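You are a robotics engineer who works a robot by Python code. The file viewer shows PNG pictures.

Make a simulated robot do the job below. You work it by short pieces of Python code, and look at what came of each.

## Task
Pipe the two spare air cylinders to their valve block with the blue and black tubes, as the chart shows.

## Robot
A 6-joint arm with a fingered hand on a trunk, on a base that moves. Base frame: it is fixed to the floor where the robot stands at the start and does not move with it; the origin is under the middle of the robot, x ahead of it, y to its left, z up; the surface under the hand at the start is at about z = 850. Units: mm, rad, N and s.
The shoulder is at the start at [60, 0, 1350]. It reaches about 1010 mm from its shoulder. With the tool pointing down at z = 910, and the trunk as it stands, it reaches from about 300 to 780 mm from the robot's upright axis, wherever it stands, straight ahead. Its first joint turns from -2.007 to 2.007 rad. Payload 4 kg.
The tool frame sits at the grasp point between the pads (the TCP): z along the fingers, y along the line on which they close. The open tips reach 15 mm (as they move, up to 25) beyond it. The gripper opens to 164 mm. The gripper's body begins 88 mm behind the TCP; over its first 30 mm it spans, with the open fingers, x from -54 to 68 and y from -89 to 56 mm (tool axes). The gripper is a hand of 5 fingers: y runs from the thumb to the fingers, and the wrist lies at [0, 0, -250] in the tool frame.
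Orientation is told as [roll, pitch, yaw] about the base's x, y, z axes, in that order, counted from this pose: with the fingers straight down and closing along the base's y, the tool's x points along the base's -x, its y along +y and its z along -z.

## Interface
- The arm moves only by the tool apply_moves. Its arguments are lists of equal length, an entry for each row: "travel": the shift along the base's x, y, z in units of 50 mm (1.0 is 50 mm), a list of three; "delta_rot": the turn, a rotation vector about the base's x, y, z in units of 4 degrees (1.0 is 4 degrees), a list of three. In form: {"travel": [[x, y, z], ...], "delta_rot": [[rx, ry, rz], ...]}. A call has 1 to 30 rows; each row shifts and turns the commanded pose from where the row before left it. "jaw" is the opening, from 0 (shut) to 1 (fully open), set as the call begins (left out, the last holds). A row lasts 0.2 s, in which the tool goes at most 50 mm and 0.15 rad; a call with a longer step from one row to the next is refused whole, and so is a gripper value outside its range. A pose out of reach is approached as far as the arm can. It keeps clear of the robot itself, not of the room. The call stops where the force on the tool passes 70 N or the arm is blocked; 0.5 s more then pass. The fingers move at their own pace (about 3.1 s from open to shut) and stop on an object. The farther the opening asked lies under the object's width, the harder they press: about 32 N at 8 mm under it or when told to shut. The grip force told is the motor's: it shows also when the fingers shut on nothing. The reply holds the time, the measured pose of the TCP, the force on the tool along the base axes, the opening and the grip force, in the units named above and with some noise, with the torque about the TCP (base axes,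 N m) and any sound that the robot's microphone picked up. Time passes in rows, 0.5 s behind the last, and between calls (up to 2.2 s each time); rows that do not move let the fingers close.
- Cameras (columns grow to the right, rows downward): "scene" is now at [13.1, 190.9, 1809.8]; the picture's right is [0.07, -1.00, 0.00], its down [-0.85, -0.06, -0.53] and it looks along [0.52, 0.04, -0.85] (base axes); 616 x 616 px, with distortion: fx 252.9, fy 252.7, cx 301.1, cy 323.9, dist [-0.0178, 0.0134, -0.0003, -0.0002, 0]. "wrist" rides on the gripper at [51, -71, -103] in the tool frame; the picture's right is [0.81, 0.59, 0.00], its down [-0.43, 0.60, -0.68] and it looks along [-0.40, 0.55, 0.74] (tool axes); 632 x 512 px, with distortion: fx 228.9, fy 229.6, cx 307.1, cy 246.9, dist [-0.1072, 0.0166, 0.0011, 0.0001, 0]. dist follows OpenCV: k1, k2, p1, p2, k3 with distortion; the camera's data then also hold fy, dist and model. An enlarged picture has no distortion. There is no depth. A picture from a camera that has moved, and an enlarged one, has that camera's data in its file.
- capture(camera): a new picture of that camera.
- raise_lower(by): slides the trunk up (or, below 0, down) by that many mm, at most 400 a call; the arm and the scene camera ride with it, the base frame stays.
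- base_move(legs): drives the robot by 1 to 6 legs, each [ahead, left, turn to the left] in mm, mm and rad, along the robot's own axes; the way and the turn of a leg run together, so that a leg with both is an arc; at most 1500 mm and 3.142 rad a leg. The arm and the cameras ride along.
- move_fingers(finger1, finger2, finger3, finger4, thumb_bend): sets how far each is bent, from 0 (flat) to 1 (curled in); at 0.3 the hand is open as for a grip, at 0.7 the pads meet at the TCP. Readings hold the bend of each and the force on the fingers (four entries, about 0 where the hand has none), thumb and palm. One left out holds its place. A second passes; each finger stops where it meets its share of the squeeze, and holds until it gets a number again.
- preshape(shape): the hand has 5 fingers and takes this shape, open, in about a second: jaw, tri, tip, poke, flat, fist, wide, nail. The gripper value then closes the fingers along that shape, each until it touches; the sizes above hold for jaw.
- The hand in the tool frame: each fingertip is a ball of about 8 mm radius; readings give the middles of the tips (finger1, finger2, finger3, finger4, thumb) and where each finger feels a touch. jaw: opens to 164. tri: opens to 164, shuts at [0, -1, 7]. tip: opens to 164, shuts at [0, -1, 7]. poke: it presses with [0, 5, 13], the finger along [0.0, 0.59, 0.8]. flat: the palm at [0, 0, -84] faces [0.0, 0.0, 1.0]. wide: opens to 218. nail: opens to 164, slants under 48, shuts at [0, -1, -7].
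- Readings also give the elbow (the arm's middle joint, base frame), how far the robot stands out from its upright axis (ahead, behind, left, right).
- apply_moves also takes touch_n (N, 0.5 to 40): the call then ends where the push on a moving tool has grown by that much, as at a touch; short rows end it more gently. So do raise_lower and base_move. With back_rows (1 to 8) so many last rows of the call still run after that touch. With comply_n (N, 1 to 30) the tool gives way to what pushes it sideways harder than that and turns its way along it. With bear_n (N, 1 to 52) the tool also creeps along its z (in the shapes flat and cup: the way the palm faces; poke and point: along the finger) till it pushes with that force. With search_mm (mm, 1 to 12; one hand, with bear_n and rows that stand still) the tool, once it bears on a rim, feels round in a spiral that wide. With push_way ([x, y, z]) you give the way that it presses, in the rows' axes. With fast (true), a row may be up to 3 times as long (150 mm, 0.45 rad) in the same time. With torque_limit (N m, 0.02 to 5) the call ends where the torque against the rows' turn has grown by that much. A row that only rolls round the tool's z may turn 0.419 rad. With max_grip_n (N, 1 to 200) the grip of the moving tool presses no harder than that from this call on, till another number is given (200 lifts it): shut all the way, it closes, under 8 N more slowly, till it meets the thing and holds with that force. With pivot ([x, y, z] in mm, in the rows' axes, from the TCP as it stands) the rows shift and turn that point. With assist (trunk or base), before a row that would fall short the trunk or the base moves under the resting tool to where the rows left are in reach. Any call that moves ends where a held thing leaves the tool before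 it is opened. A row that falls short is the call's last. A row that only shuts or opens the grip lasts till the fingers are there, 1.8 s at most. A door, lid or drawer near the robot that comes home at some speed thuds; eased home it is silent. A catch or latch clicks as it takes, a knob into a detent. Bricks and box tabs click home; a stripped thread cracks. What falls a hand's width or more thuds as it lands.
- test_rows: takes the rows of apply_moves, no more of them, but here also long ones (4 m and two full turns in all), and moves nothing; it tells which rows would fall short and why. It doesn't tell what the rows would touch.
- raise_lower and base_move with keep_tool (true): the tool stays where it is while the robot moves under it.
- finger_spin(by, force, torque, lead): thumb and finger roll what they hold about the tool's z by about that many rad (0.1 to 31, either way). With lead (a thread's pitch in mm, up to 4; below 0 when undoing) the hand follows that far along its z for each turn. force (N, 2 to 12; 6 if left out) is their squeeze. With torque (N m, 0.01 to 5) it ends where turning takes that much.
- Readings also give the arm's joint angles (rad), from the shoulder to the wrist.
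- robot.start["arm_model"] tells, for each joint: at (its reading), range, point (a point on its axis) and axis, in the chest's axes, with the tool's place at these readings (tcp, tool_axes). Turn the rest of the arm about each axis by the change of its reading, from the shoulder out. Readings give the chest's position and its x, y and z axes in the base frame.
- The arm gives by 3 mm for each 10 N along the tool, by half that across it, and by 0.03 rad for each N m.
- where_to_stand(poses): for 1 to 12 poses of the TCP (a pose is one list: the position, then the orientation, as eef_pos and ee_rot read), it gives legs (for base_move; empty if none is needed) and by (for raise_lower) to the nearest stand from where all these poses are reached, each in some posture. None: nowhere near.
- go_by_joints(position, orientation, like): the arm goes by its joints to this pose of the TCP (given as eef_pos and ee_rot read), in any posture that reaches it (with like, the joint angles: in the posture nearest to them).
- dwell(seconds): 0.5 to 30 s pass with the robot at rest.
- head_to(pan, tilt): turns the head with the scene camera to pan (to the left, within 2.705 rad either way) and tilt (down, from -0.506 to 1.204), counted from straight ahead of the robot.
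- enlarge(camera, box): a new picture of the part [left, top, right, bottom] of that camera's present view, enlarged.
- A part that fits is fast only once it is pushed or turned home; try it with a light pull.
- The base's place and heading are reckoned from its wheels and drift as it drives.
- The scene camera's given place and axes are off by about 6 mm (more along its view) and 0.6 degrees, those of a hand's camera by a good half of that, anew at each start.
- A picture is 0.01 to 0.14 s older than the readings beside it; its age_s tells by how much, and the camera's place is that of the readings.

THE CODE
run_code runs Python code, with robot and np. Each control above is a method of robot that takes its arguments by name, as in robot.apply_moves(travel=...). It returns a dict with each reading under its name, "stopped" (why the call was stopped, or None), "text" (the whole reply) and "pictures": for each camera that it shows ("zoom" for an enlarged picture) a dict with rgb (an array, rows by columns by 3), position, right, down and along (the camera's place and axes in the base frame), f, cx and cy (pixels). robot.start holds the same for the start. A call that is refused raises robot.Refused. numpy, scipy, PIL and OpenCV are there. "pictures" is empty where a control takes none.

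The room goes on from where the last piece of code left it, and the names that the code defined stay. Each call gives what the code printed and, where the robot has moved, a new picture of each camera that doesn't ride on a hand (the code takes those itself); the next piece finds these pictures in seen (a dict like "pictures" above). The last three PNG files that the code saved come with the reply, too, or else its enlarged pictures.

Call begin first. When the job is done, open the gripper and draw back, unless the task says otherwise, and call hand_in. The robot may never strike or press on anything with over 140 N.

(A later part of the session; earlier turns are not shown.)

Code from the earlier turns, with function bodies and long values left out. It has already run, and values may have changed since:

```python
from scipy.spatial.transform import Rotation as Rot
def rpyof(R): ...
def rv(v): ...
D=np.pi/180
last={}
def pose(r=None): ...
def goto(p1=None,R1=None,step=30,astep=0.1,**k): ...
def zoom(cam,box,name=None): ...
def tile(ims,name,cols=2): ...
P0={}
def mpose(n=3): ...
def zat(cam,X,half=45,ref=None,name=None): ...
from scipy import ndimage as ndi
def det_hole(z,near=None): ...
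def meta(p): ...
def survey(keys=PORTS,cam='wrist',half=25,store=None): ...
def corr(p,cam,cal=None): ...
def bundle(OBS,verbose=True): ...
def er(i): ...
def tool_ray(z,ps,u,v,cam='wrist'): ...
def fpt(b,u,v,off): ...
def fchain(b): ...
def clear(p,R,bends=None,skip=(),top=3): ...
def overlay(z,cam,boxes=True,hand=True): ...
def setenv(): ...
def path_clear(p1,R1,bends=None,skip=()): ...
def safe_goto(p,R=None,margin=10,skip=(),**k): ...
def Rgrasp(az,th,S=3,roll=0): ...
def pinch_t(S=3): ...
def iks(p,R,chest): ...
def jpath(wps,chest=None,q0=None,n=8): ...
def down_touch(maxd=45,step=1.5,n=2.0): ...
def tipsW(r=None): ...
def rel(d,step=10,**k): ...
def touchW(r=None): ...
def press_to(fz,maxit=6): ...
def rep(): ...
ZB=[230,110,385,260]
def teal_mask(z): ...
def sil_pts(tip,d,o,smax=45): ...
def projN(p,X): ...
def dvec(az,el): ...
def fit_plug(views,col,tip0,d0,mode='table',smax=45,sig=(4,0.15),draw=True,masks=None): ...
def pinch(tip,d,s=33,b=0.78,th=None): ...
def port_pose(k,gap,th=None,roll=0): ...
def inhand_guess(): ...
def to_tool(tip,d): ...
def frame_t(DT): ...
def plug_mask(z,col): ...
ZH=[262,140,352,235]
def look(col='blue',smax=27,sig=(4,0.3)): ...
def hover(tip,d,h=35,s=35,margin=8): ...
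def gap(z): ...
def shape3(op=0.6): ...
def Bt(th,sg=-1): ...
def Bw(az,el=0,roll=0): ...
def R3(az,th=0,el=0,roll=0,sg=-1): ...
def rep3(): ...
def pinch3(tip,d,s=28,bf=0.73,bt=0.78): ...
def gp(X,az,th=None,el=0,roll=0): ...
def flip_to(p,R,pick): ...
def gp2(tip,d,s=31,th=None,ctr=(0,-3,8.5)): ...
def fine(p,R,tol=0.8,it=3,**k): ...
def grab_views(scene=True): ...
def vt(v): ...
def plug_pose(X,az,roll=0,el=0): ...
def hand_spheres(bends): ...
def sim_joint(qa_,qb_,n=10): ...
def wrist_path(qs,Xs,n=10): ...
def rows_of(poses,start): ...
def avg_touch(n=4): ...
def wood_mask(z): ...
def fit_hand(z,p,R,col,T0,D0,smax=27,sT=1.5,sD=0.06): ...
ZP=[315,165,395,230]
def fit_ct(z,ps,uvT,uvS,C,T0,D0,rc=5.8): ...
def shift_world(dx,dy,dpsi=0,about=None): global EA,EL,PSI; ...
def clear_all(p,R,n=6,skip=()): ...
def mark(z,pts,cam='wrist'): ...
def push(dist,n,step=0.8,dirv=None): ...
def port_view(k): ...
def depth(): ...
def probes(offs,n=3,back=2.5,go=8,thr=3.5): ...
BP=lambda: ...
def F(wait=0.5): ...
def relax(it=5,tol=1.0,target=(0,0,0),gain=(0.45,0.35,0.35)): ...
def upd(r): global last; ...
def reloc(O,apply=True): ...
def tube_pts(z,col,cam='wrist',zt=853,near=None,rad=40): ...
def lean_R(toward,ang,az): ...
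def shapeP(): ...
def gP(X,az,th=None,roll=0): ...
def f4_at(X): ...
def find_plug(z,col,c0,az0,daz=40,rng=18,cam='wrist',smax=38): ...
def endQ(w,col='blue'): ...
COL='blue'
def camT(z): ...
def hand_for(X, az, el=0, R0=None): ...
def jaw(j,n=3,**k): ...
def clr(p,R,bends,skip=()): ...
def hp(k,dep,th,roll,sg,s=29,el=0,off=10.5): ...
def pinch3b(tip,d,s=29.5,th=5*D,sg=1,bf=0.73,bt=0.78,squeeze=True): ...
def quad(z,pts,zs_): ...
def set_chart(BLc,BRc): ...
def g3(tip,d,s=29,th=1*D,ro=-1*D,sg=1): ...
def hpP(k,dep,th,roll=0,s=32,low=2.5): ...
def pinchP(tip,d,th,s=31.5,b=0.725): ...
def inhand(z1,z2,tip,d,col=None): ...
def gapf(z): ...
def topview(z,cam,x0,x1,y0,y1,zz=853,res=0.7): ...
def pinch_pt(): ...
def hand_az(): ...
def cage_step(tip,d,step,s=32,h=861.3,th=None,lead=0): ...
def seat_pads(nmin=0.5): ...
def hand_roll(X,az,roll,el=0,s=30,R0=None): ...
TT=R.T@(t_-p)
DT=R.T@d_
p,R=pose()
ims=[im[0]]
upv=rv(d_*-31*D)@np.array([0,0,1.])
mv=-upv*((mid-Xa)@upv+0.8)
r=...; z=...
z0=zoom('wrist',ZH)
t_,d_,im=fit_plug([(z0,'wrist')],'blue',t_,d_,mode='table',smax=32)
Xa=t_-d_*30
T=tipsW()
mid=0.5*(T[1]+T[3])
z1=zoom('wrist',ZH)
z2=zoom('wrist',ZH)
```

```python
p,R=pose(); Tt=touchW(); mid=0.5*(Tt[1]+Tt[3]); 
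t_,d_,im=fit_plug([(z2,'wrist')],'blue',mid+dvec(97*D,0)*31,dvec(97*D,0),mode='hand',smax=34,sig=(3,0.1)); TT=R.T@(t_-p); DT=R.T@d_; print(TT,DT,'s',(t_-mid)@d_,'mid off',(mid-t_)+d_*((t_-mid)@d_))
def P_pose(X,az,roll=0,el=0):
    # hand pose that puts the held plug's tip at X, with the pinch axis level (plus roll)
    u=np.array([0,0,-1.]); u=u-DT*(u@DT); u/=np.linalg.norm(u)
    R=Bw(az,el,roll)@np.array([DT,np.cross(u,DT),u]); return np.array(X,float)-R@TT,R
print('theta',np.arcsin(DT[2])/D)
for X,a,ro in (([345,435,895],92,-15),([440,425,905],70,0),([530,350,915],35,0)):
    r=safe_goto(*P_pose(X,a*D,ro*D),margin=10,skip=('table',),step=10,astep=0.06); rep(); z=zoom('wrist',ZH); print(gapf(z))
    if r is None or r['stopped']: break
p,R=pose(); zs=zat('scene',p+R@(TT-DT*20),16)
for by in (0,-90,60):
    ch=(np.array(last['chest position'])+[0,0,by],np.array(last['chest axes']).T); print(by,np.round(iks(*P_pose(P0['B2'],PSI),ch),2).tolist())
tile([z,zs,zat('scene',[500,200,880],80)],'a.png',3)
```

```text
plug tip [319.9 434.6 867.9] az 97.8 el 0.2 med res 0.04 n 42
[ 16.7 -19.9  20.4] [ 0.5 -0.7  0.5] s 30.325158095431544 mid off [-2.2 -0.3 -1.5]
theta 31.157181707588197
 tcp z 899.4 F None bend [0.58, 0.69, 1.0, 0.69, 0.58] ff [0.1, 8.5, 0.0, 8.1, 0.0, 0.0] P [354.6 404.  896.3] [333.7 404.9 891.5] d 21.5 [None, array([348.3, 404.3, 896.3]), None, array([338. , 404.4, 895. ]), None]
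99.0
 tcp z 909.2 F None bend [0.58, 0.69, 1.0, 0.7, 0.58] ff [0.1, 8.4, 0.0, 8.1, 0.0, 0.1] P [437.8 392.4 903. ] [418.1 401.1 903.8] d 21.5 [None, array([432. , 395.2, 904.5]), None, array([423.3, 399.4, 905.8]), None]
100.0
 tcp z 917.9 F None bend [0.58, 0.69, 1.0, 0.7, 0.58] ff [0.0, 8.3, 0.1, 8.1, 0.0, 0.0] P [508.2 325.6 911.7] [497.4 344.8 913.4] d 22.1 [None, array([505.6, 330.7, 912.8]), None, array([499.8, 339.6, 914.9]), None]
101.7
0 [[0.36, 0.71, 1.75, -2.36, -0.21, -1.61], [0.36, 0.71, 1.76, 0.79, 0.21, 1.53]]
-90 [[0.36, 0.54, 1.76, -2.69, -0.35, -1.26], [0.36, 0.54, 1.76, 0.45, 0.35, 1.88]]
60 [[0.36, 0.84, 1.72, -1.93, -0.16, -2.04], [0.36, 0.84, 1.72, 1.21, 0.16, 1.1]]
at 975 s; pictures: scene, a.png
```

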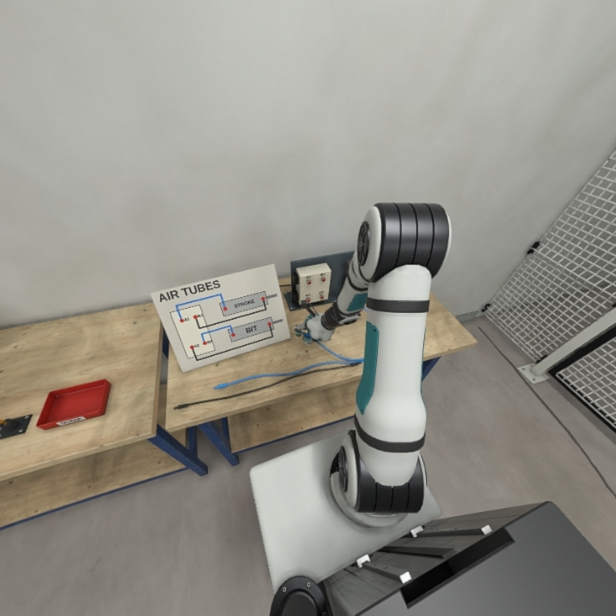

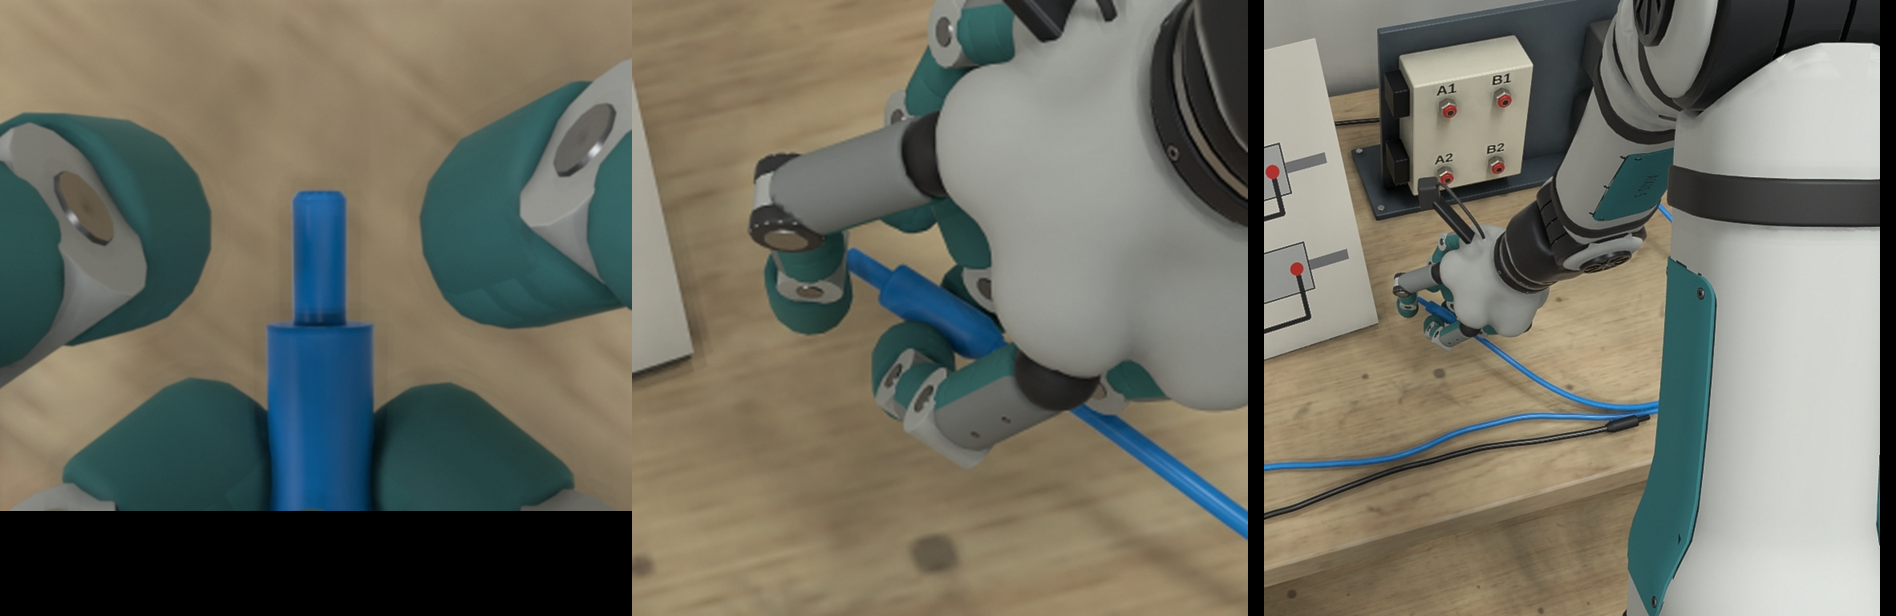

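```python
p,R=pose()
t_,d_,im=fit_plug([(z,'wrist')],'blue',p+R@TT,R@DT,mode='hand',smax=34,sig=(3,0.1)); print(R.T@(t_-p),np.arcsin((R.T@d_)[2])/D)
t3,d3,im2=fit_plug([(z,'wrist'),(zs,'scene')],'blue',t_,d_,mode='hand',smax=34,sig=(3,0.1)); print(R.T@(t3-p),np.arcsin((R.T@d3)[2])/D)
TT=R.T@(t_-p); DT=R.T@d_
def pivot_TT(TT,DT,dth,s=30.3):
    ax=np.cross(DT,[0,0,1.]); ax/=np.linalg.norm(ax); Q=rv(ax*dth); C=TT-DT*s; return C+Q@DT*s,Q@DT
TT0,DT0=TT.copy(),DT.copy()
for dth in (0,6,12,16):
    TT,DT=pivot_TT(TT0,DT0,dth*D)
    for b in (0.58,0.6,0.62):
        print(dth,b,[clr(*P_pose(P0['B2']+EA*dep,PSI),[b,0.69,1,0.69,b]) for dep in (5,9,14)])
TT,DT=TT0,DT0
tile([im[0],im2[1]],'a.png',2)
```

```text
plug tip [529.8 351.9 914.4] az 33.3 el -0.3 med res 0.04 n 41
[ 16.7 -21.3  20.3] 31.2264401375823
plug tip [529.7 351.7 917.1] az 32.9 el 2.4 med res 0.08 n 68
[ 17.5 -22.3  17.9] 28.582806224901297
0 0.58 [(1.8, 'fitB2', 'f1.2'), (0.6, 'block', 'f5.1'), (-4.4, 'block', 'f5.1')]
0 0.6 [(0.7, 'fitB2', 'f1.2'), (-1.0, 'fitB2', 'f1.2'), (-1.8, 'block', 'f5.1')]
0 0.62 [(1.3, 'fitB2', 'f1.2'), (-1.9, 'fitB2', 'f1.2'), (-3.6, 'fitB2', 'f1.2')]
6 0.58 [(2.9, 'fitB2', 'f1.2'), (2.2, 'fitB2', 'f1.2'), (-0.9, 'block', 'f5.1')]
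6 0.6 [(1.7, 'fitB2', 'f1.2'), (-0.4, 'fitB2', 'f1.2'), (-0.8, 'fitB2', 'f1.2')]
6 0.62 [(2.1, 'fitB2', 'f1.2'), (-1.3, 'fitB2', 'f1.2'), (-3.6, 'fitB2', 'f1.2')]
12 0.58 [(4.5, 'fitB2', 'f1.2'), (3.4, 'fitB2', 'f1.2'), (2.0, 'block', 'f5.2')]
12 0.6 [(3.2, 'fitB2', 'f1.2'), (0.9, 'fitB2', 'f1.2'), (0.0, 'fitB2', 'f1.2')]
12 0.62 [(3.2, 'fitB2', 'f1.2'), (-0.2, 'fitB2', 'f1.2'), (-3.1, 'fitB2', 'f1.2')]
16 0.58 [(5.8, 'fitB2', 'f1.2'), (4.4, 'fitB2', 'f1.2'), (3.2, 'block', 'f5.2')]
16 0.6 [(4.3, 'fitB2', 'f1.2'), (1.9, 'fitB2', 'f1.2'), (0.7, 'fitB2', 'f1.2')]
16 0.62 [(4.2, 'fitB2', 'f1.2'), (0.7, 'fitB2', 'f1.2'), (-2.4, 'fitB2', 'f1.2')]
at 975 s; pictures: a.png
```

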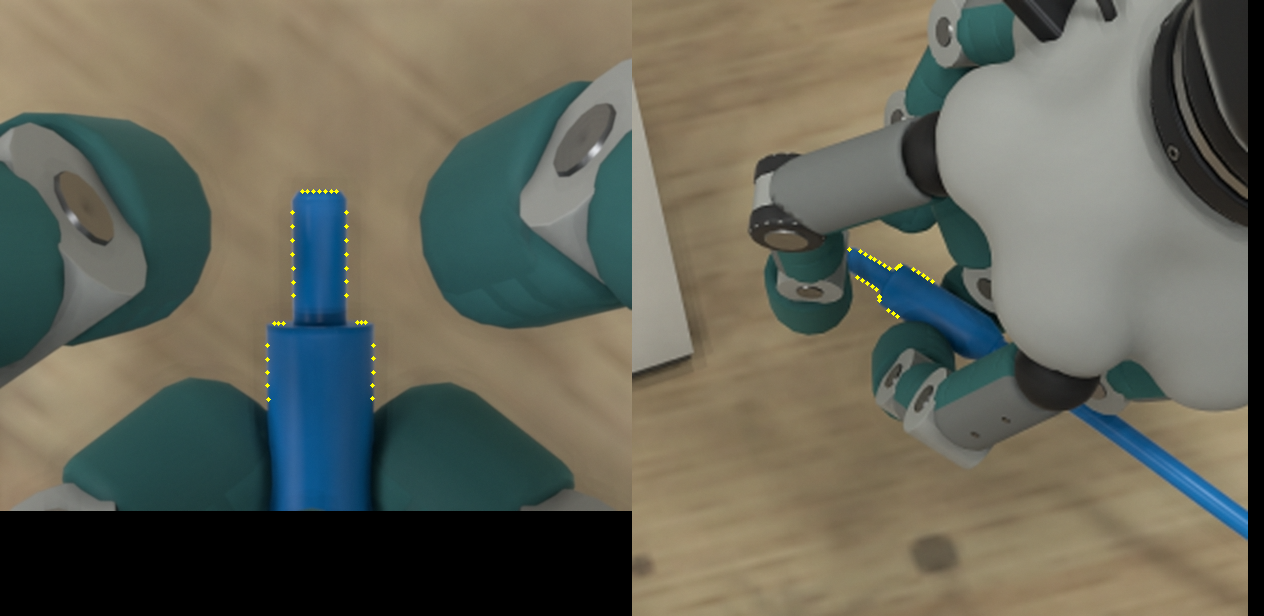

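```python
r=upd(robot.raise_lower(by=-100,keep_tool=True)); print(r['stopped'])
upd(robot.move_fingers(finger1=0.578,thumb_bend=0.578))
for X,a in (([585,280,922],12),(P0['B2']-EA*55,PSI/D)):
    r=safe_goto(*P_pose(X,a*D),margin=10,skip=('table',),step=10,astep=0.06); rep(); z=zoom('wrist',ZH); print(gapf(z))
O=[]; print(survey(store=O))
r=safe_goto(*P_pose(P0['B2']-EA*30,PSI),margin=8,skip=('table',),step=8); print(survey(store=O))
reloc(O,apply=False); print(last['joint angles'])
z=zoom('wrist',ZH); p,R=pose()
t_,d_,im=fit_plug([(z,'wrist')],'blue',p+R@TT,R@DT,mode='hand',smax=34,sig=(3,0.1)); print(R.T@(t_-p),np.arcsin((R.T@d_)[2])/D)
tile([im[0],robot.capture(camera='wrist')['pictures']['wrist']],'a.png',2)
```

```text
None
 tcp z 924.6 F None bend [0.57, 0.69, 1.0, 0.7, 0.57] ff [0.1, 8.2, 0.0, 8.1, 0.0, 0.1] P [557.5 264.4 918.6] [554.4 286.2 919.9] d 22.1 [None, array([556.4, 270.5, 920.5]), None, array([555.4, 280.5, 920.9]), None]
102.1
 tcp z 929.8 F None bend [0.57, 0.69, 1.0, 0.7, 0.57] ff [0.1, 8.2, 0.0, 8.1, 0.0, 0.1] P [576.1 200.5 923.8] [579.2 222.4 925.2] d 22.1 [None, array([577.3, 207. , 925.5]), None, array([578.4, 217. , 926.3]), None]
102.0
['A2', 'B2']
['B2']
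reloc [-0.6 -0.8  0.7 -0.1] res [-0.5 -0.4 -0.4  0.3  1.   0.1]
[0.386, 0.463, 0.0, 1.868, 0.517, 0.328, 1.761]
plug tip [635.8 206.7 922.4] az -4.7 el -0.2 med res 0.03 n 41
[ 15.7 -19.2  20.8] 31.45269271147352
at 983 s; pictures: scene, a.png
```

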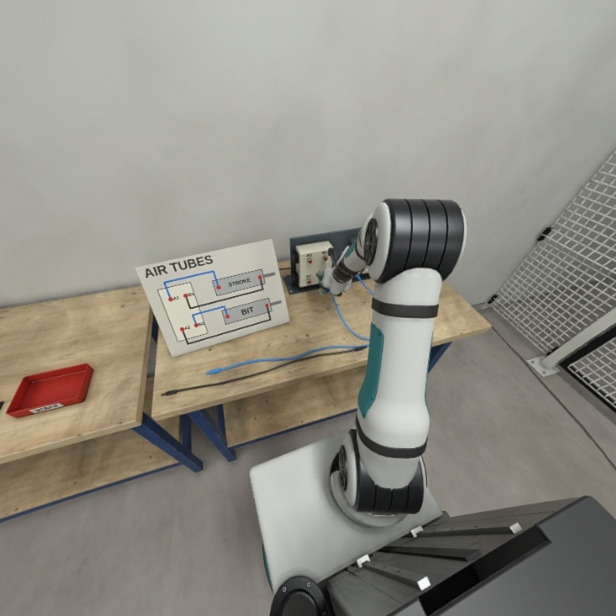

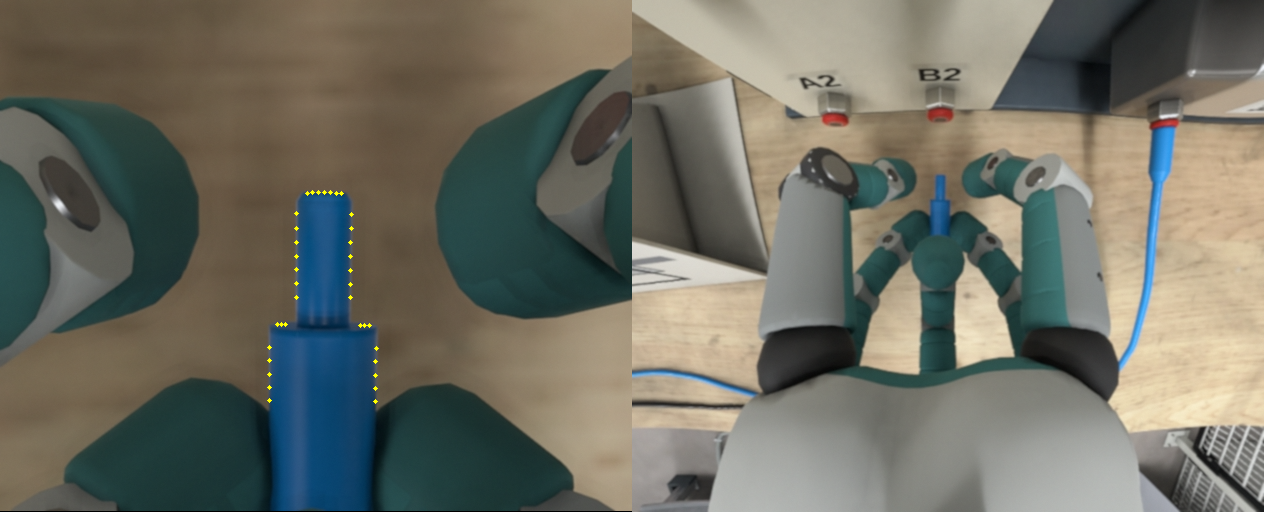

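```python
TT=0.5*(TT+R.T@(t_-p)); DT=R.T@d_
def red_mask(z):
    im=ndi.gaussian_filter(np.asarray(z['rgb']).astype(float),(0.7,0.7,0)); r,g,b=im[...,0],im[...,1],im[...,2]
    return ndi.binary_opening((r>1.9*g)&(r>1.9*b)&(r>45),iterations=2)
def lateral(z,col=None):
    # picture from above: centre of collar against the plug's axis, in mm (plus = collar lies to the right)
    col=col or COL; rm=red_mask(z); lab,n=ndi.label(rm); k=1+np.argmax(ndi.sum(rm,lab,range(1,n+1))); rm=ndi.binary_fill_holes(lab==k)
    rows=np.nonzero(rm.any(1))[0]; W=np.array([[v,np.nonzero(rm[v])[0].min(),np.nonzero(rm[v])[0].max()] for v in rows]); wmax=(W[:,2]-W[:,1]).max(); W=W[W[:,2]-W[:,1]>=wmax-3]
    uc=0.5*(W[:,1]+W[:,2]).mean(); vc=W[:,0].mean()
    m=plug_mask(z,col); lab,n=ndi.label(m); k=1+np.argmax(ndi.sum(m,lab,range(1,n+1))); m=lab==k; rows=np.nonzero(m.any(1))[0]; top=rows.min()
    C=np.array([[v,np.nonzero(m[v])[0].mean(),m[v].sum()] for v in range(top+12,min(top+200,m.shape[0]))]); a=np.polyfit(C[:,0],C[:,1],1)
    sw=np.percentile(C[:,2],85); print('collar u %.1f v %.1f w %d | tip u %.1f v %d slope %.1f deg sleeve w %.1f'%(uc,vc,wmax+1,np.polyval(a,top),top,np.degrees(-a[0]),sw))
    return (uc-np.polyval(a,vc))*12/sw
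fine(*P_pose(P0['B2']-EA*4,PSI),it=2)
z=zoom('wrist',ZH); print('right by',lateral(z)); p,R=pose(); print(BP()@(p+R@TT-P0['B2']))
tile([z,zat('scene',P0['B2'],20)],'a.png',2)
```

```text
collar u 319.2 v 128.7 w 130 | tip u 325.0 v 193 slope 0.9 deg sleeve w 106.0
right by -0.7626903192087995
[-3.4 -0.2  0.1]
at 985 s; pictures: scene, a.png
```

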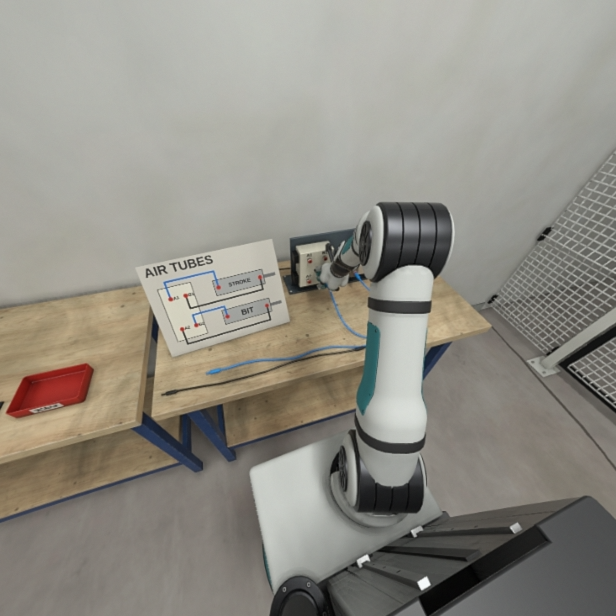

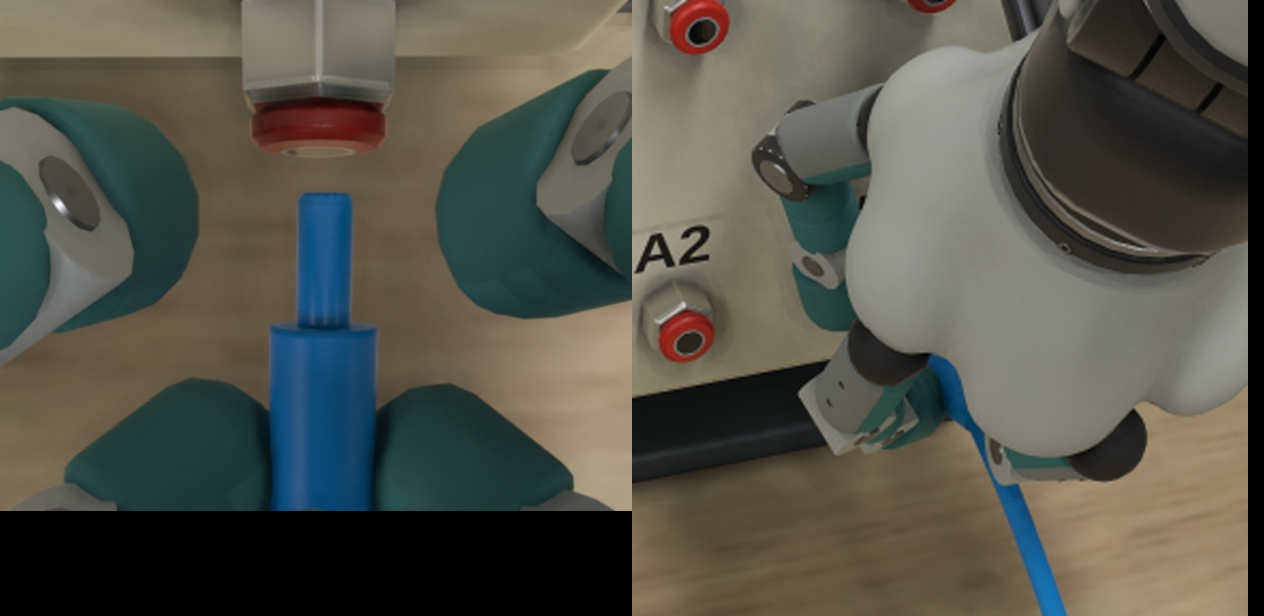

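```python
ZP3=ZP; ZP=ZH; KEY='B2'
rel(EL*0.7)
push(9,2.0,0.7); ims=[zoom('wrist',ZH)]
if depth()<3:
    ims+=probes([[0,1.3],[0,-1.3],[0,2.6],[0,-2.6]],n=2.0,back=2.5,go=7,thr=3.0)
tile(ims,'a.png',3)
```

```text
push: tip [1.4 1.2 0.9] F [-1.3  0.4 -0.1] ff [0.0, 8.7, 0.1, 8.6, 0.0, 0.0] stopped in row 12: the force on the tool []
[0.  1.3] push: tip [1.9 0.2 2. ] F [-1.  -0.5 -0.5] ff [0.0, 8.5, 0.0, 8.5, 0.0, 0.0] stopped in row 6: the force on the tool  []
[ 0.  -1.3] push: tip [ 2.1 -1.1 -0.2] F [-0.3  0.2 -0.2] ff [0.0, 8.5, 0.0, 8.6, 0.0, 0.0] stopped in row 7: the force on the tool  []
[0.  2.6] push: tip [2.2 0.4 2.7] F [-1.9 -0.3 -0.4] ff [0.0, 8.3, 0.1, 8.5, 0.0, 0.0] stopped in row 6: the force on the tool  []
[ 0.  -2.6] push: tip [ 1.9 -0.5 -1.6] F [-1.   0.2 -0.2] ff [0.0, 8.5, 0.1, 8.4, 0.0, 0.0] stopped in row 6: the force on the tool  []
at 998 s; pictures: scene, a.png
```

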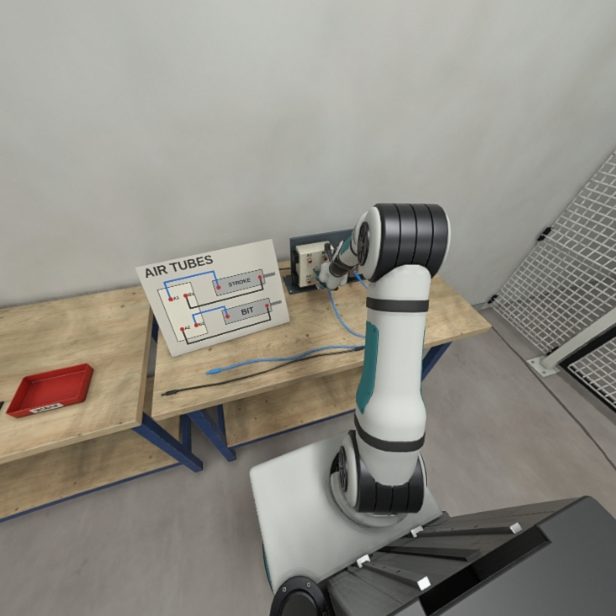

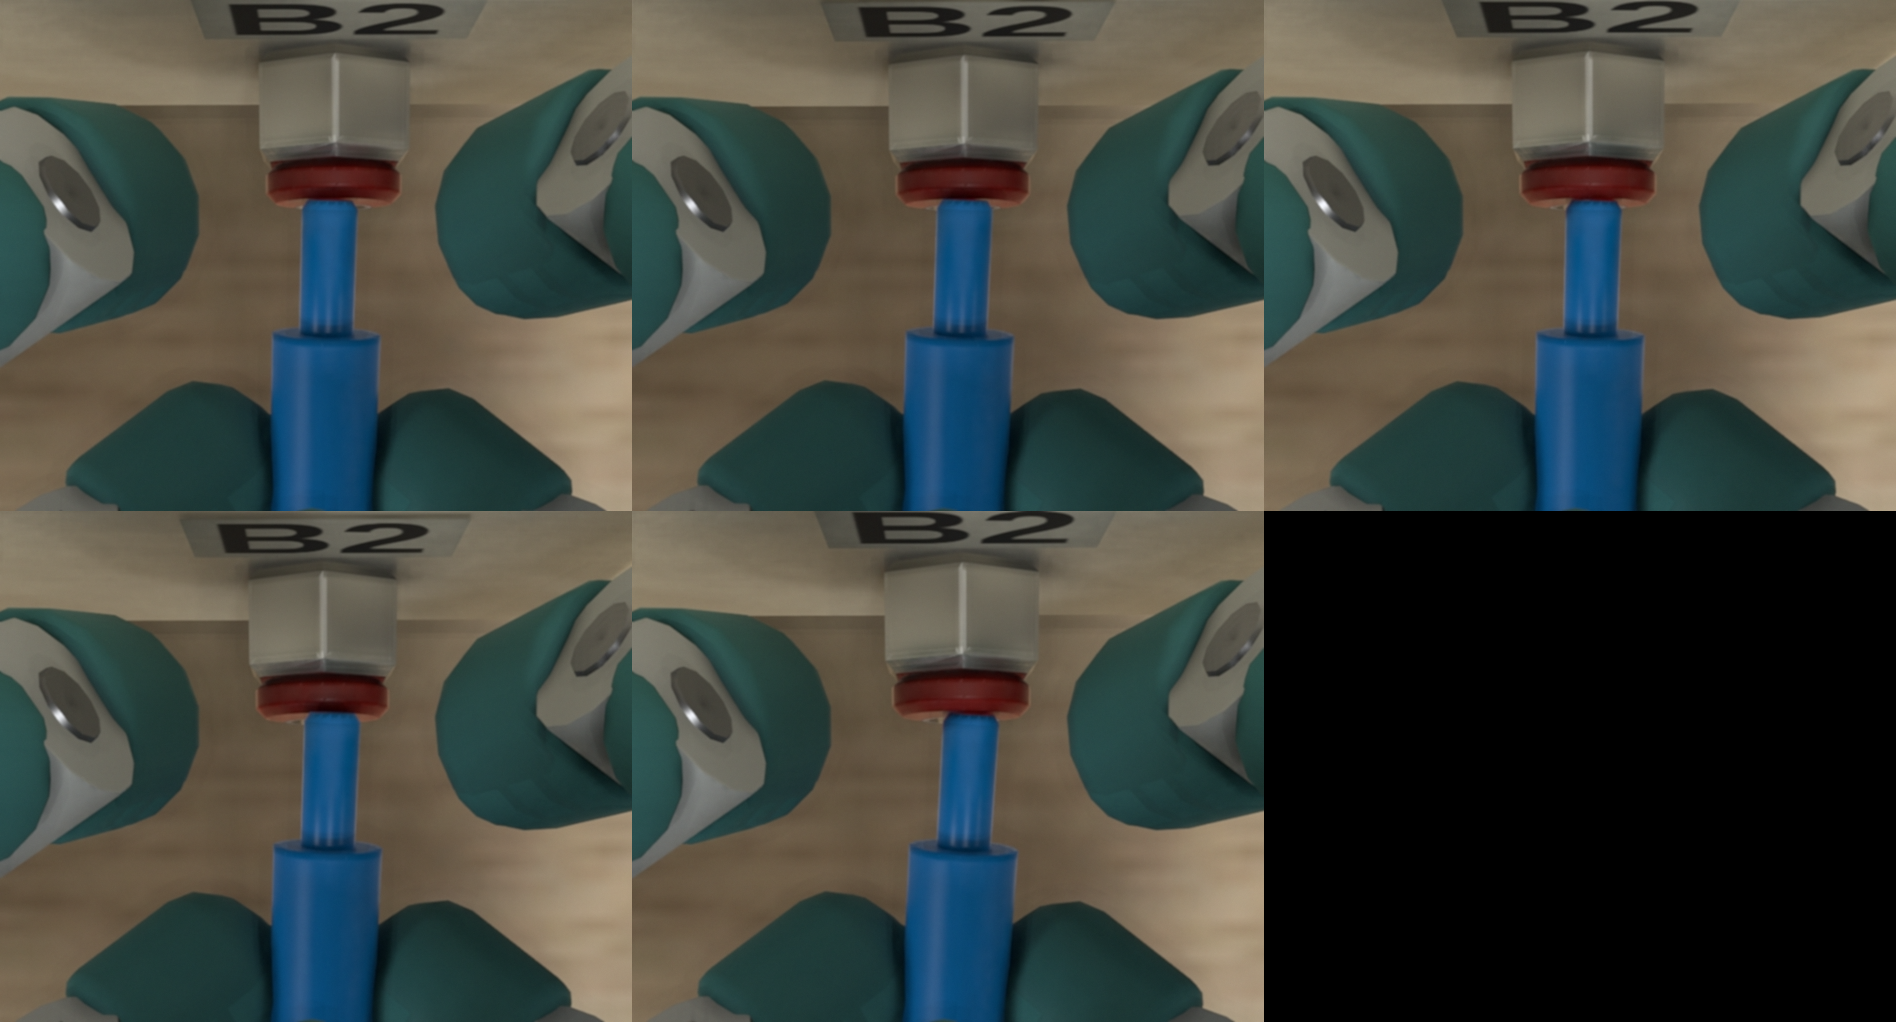

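```python
rel(-EA*14,4); upd(robot.dwell(seconds=0.5))
def inhand_fit(n=2,smax=34):
    global TT,DT
    out=[]
    for i in range(n):
        z=zoom('wrist',ZH); c,A=camT(z); Rn=A@CAM_R.T; pn=c-Rn@CAM_P
        t,dd,im=fit_plug([(z,'wrist')],COL,pn+Rn@TT,Rn@DT,mode='hand',smax=smax,sig=(4,0.2)); out.append(np.r_[Rn.T@(t-pn),Rn.T@dd])
    o=np.mean(out,0); TT=o[:3]; DT=o[3:]/np.linalg.norm(o[3:]); print('TT',TT,'theta %.1f'%(np.arcsin(DT[2])/D)); return im[0]
S_=[]
for i in range(5):
    r=robot.capture(camera='wrist'); c,A=camT(r['pictures']['wrist'])
    if 'eef_pos' not in r: r=upd(robot.dwell(seconds=0.5))
    p,R=pose(r); S_.append(np.r_[R.T@(c-p),Rot.from_matrix(R.T@A).as_rotvec()])
print(np.round(np.array(S_)*[1,1,1,1000,1000,1000],1)); m_=np.mean(S_,0); CAM_P=m_[:3]; CAM_R=rv(m_[3:])
im=inhand_fit()
TT0,DT0=TT.copy(),DT.copy(); th0=np.arcsin(DT[2])
TT,DT=pivot_TT(TT0,DT0,44*D-th0)
for b in (0.55,0.565,0.58): print(b,[clr(*P_pose(P0['B2']+EA*3.5+[0,0,dz],PSI),[b,0.69,1,0.69,b]) for dz in (-10.5,-15,-20,-24)])
TT,DT=TT0,DT0
tile([im],'a.png',1)
```

```text
[[  50.5  -69.8 -103.5 -725.9 -236.2  594.7]
 [  50.5  -69.8 -103.5 -725.9 -236.2  594.7]
 [  50.5  -69.8 -103.5 -725.8 -236.1  594.7]
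 [  50.5  -69.8 -103.5 -725.8 -236.2  594.7]
 [  50.5  -69.8 -103.5 -725.8 -236.2  594.7]]
plug tip [655.  203.4 924. ] az -6.9 el -0.1 med res 0.03 n 40
plug tip [655.  203.4 924. ] az -6.9 el -0.1 med res 0.03 n 40
TT [ 17.5 -20.3  20.1] theta 31.5
0.55 [(3.6, 'fitB2', 'f1.2'), (3.6, 'fitB2', 'f1.2'), (3.6, 'fitB2', 'f1.2'), (3.6, 'fitB2', 'f1.2')]
0.565 [(2.5, 'fitB2', 'f1.2'), (2.5, 'fitB2', 'f1.2'), (2.5, 'fitB2', 'f1.2'), (2.5, 'fitB2', 'f1.2')]
0.58 [(1.9, 'fitB2', 'f1.2'), (1.9, 'fitB2', 'f1.2'), (1.9, 'fitB2', 'f1.2'), (1.9, 'fitB2', 'f1.2')]
at 1002 s; pictures: scene, a.png
```

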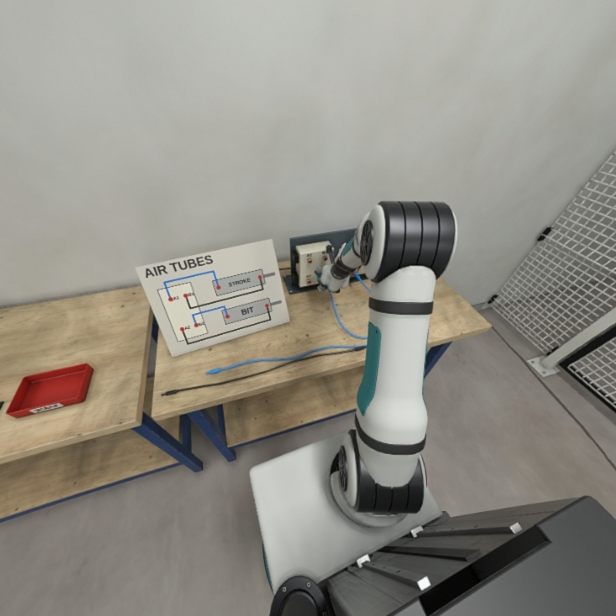

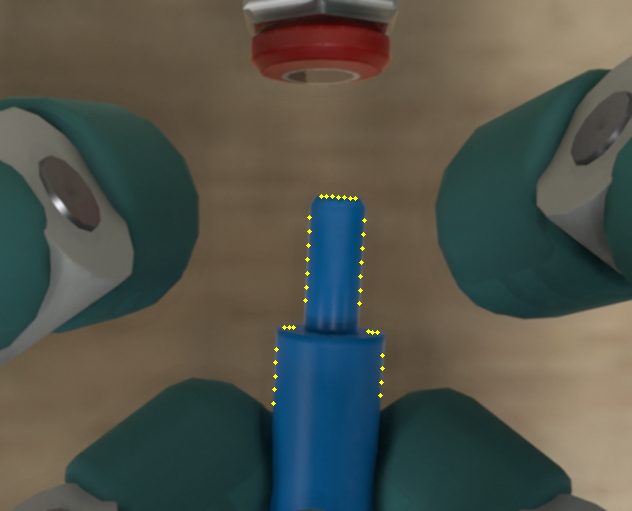

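```python
C=TT-DT*30.3; th0=np.arcsin(DT[2]); TT,DT=pivot_TT(TT,DT,44*D-th0)
upd(robot.move_fingers(finger1=0.565,thumb_bend=0.565))
r=safe_goto(*P_pose(P0['B2']-EA*8+[0,0,-24],PSI),margin=4,skip=('table',),step=5,astep=0.04); print(last['joint angles'])
z=zoom('wrist',ZH); e=lateral(z); print(e); ims=[z]
p1,R1=P_pose(P0['B2']+EA*5.3+[0,0,-24],PSI); rel(-EL*e*0.9); p1=p1+EL*((pose()[0]-p1)@EL)
goto(p1,R1,step=1.5,touch_n=2); z=zoom('wrist',ZH); ims.append(z); print(lateral(z),depth())
tile(ims,'a.png',2)
```

```text
[0.4, 0.527, 0.0, 1.955, 1.918, 0.241, 0.288]
collar u 422.6 v 3.0 w 45 | tip u 338.8 v 195 slope 3.8 deg sleeve w 107.0
7.955799752941863
collar u 284.1 v 149.0 w 152 | tip u 338.0 v 196 slope 3.7 deg sleeve w 107.0
-6.383038123818 5.758497632625029
at 1008 s; pictures: scene, a.png
```

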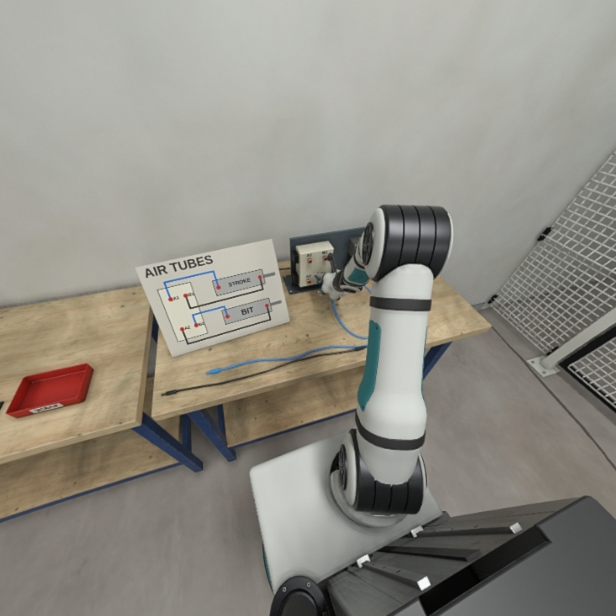

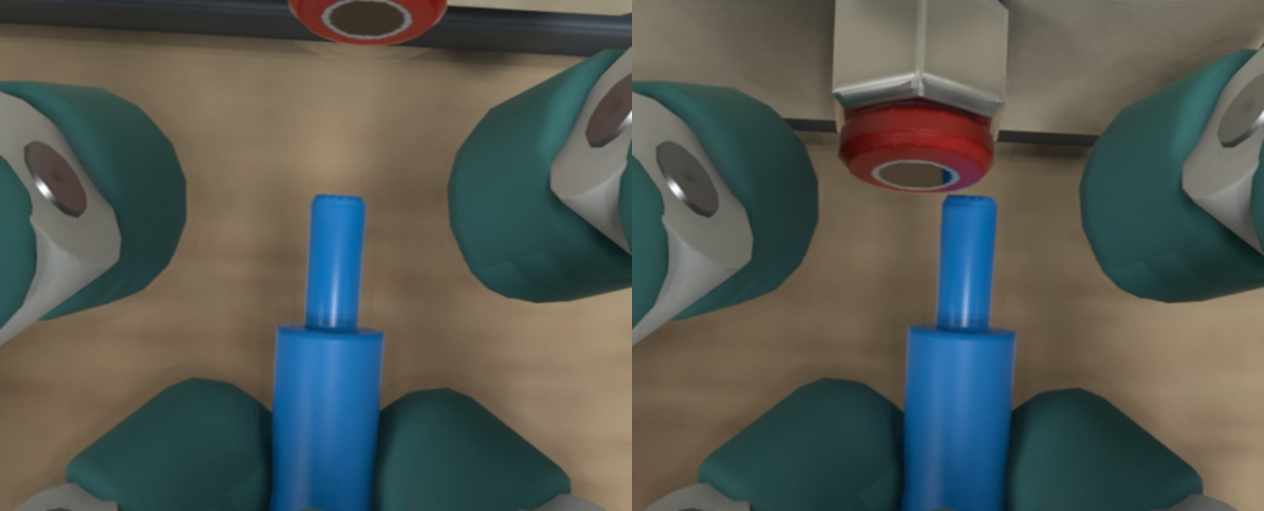

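```python
rel([0,0,-1.5]); rel(EL*5.6,2); z=zoom('wrist',ZH); print(lateral(z)); ims=[z]
r=push(2.6,1.5,0.7); z=zoom('wrist',ZH); print(lateral(z)); ims.append(z)
tile(ims,'a.png',2)
```

```text
collar u 336.7 v 143.5 w 154 | tip u 342.6 v 196 slope 4.3 deg sleeve w 108.0
-1.0895307659117432
push: tip [  8.3  -1.4 -25. ] F [-0.1  0.8 -0.1] ff [0.1, 7.1, 0.1, 7.9, 0.0, 0.1]  []
collar u 337.7 v 169.5 w 155 | tip u 341.1 v 212 slope 4.1 deg sleeve w 108.0
-0.7127669743677845
at 1010 s; pictures: scene, a.png
```

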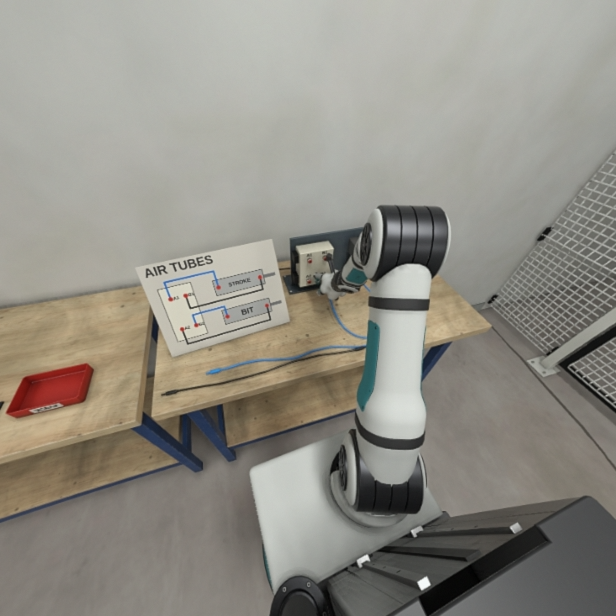

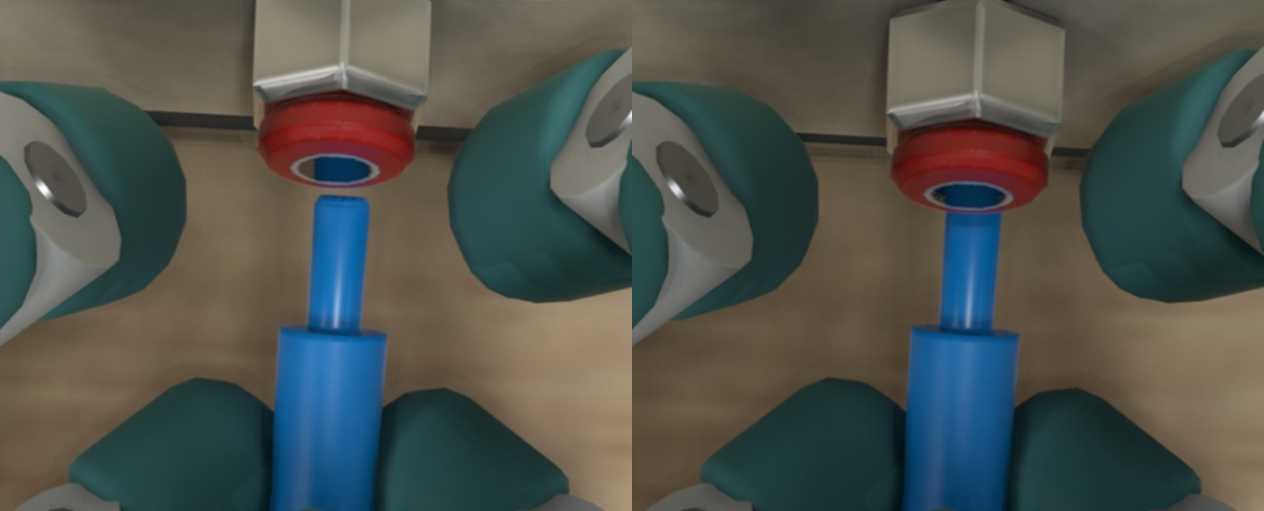

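```python
ims=[]
for dz,db in ((5,0),(3.5,0.6),(3,0.5),(3,0.3)):
    mv=np.array([0,0,dz])-EA*db; r=upd(robot.apply_moves(travel=[list(mv/4/50)]*4,delta_rot=[[0,0,0]]*4,touch_n=3))
    p,R=pose(); print(BP()@(p+R@TT-P0['B2']),BP()@np.array(r['contact_force']),r['finger forces'],(r['stopped'] or '')[:30])
    z=zoom('wrist',ZH); lateral(z); ims.append(z)
    if r['stopped']: break
tile(ims,'a.png',2)
```

```text
[  8.9  -1.  -19. ] [-0.6  0.2 -0.2] [0.0, 7.2, 0.0, 8.0, 0.1, 0.0] 
collar u 335.1 v 191.5 w 148 | tip u 339.1 v 233 slope 3.8 deg sleeve w 107.0
[  8.3  -1.2 -15.6] [-0.4  0.9 -2. ] [0.0, 7.3, 0.0, 8.1, 0.0, 0.0] 
collar u 334.8 v 199.5 w 143 | tip u 339.5 v 238 slope 4.0 deg sleeve w 106.0
[  7.2  -0.5 -13.3] [-1.2 -0.2 -1.9] [0.0, 7.3, 0.0, 7.9, 0.1, 0.1] 
collar u 331.9 v 204.5 w 139 | tip u 337.7 v 241 slope 3.5 deg sleeve w 105.0
[  6.8  -0.7 -10. ] [-0.   0.2 -2. ] [0.0, 6.0, 0.1, 6.2, 0.0, 0.1] 
collar u 337.1 v 212.0 w 135 | tip u 348.0 v 247 slope 3.9 deg sleeve w 107.0
at 1015 s; pictures: scene, a.png
```

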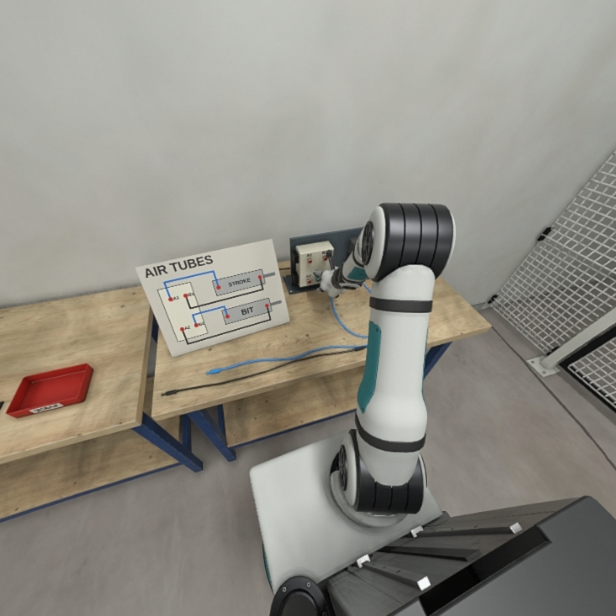

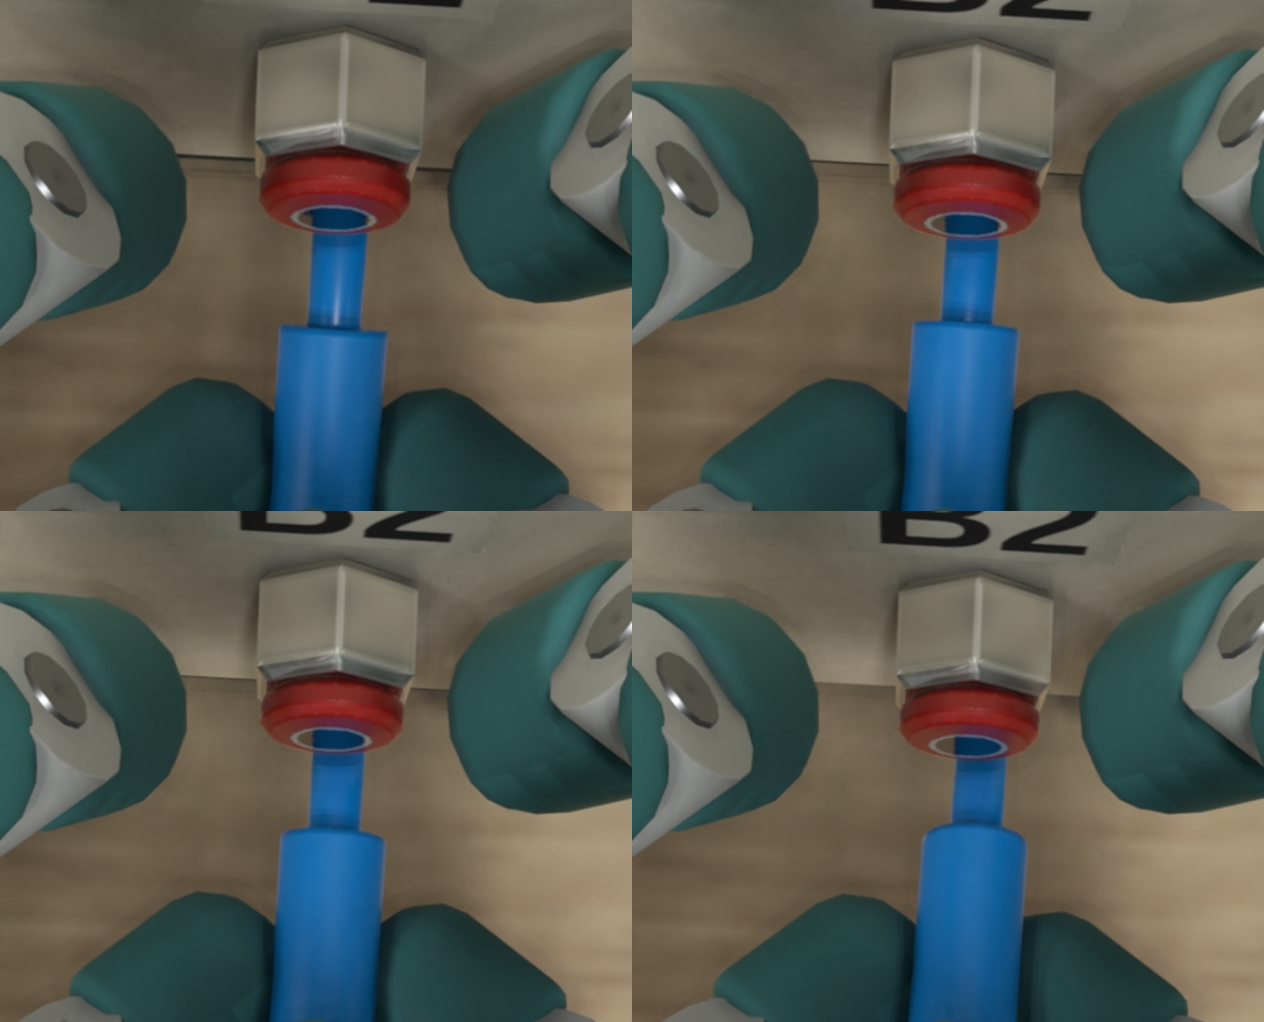

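```python
rep()
for i in range(5):
    f=F(); p,R=pose(); print(f,BP()@(p+R@TT-P0['B2']))
    if f[2]>-0.5: break
    rel([0,0,-0.8])
zc0=zoom('wrist',ZH); lateral(zc0); Pc=pose()[0].copy(); rep()
rel([0,0,-1]); rel(-EA*12,3); rep()
z=zoom('wrist',ZH); lateral(z); print(gapf(z))
tile([zc0,z],'a.png',2)
```

```text
tcp z 916.9 F None bend [0.56, 0.69, 1.0, 0.71, 0.56] ff [0.0, 6.0, 0.1, 6.2, 0.0, 0.1] P [641.  196.  910.6] [642.4 214.  912.8] d 18.2 [None, array([641.9, 200.8, 913.9]), None, array([643.6, 210.1, 915.8]), None]
[-0.9  0.6 -2.5] [ 6.3  0.1 -9.4]
[-1.   0.8 -2.1] [ 6.3  0.1 -9.3]
[-0.5  0.2 -1.7] [  7.1  -1.1 -12.3]
[-0.9 -0.1 -1.9] [  7.1  -1.1 -12.3]
[-0.8  0.  -1. ] [  7.1  -0.9 -13.8]
collar u 333.6 v 194.5 w 140 | tip u 383.8 v 214 slope 4.3 deg sleeve w 108.0
 tcp z 913.1 F None bend [0.56, 0.72, 1.0, 0.73, 0.56] ff [0.1, 0.1, 0.0, 0.0, 0.0, 0.0] P [638.9 200.  908.5] [640.  208.9 911.5] d 9.5 []
 tcp z 912.9 F None bend [0.56, 0.72, 1.0, 0.73, 0.56] ff [0.0, 0.0, 0.0, 0.0, 0.1, 0.0] P [627.  203.  909.2] [629.1 210.4 912. ] d 8.2 []
collar u 338.3 v 77.5 w 142 | tip u 463.1 v 197 slope 26.2 deg sleeve w 128.0
111.9
at 1023 s; pictures: scene, a.png
```

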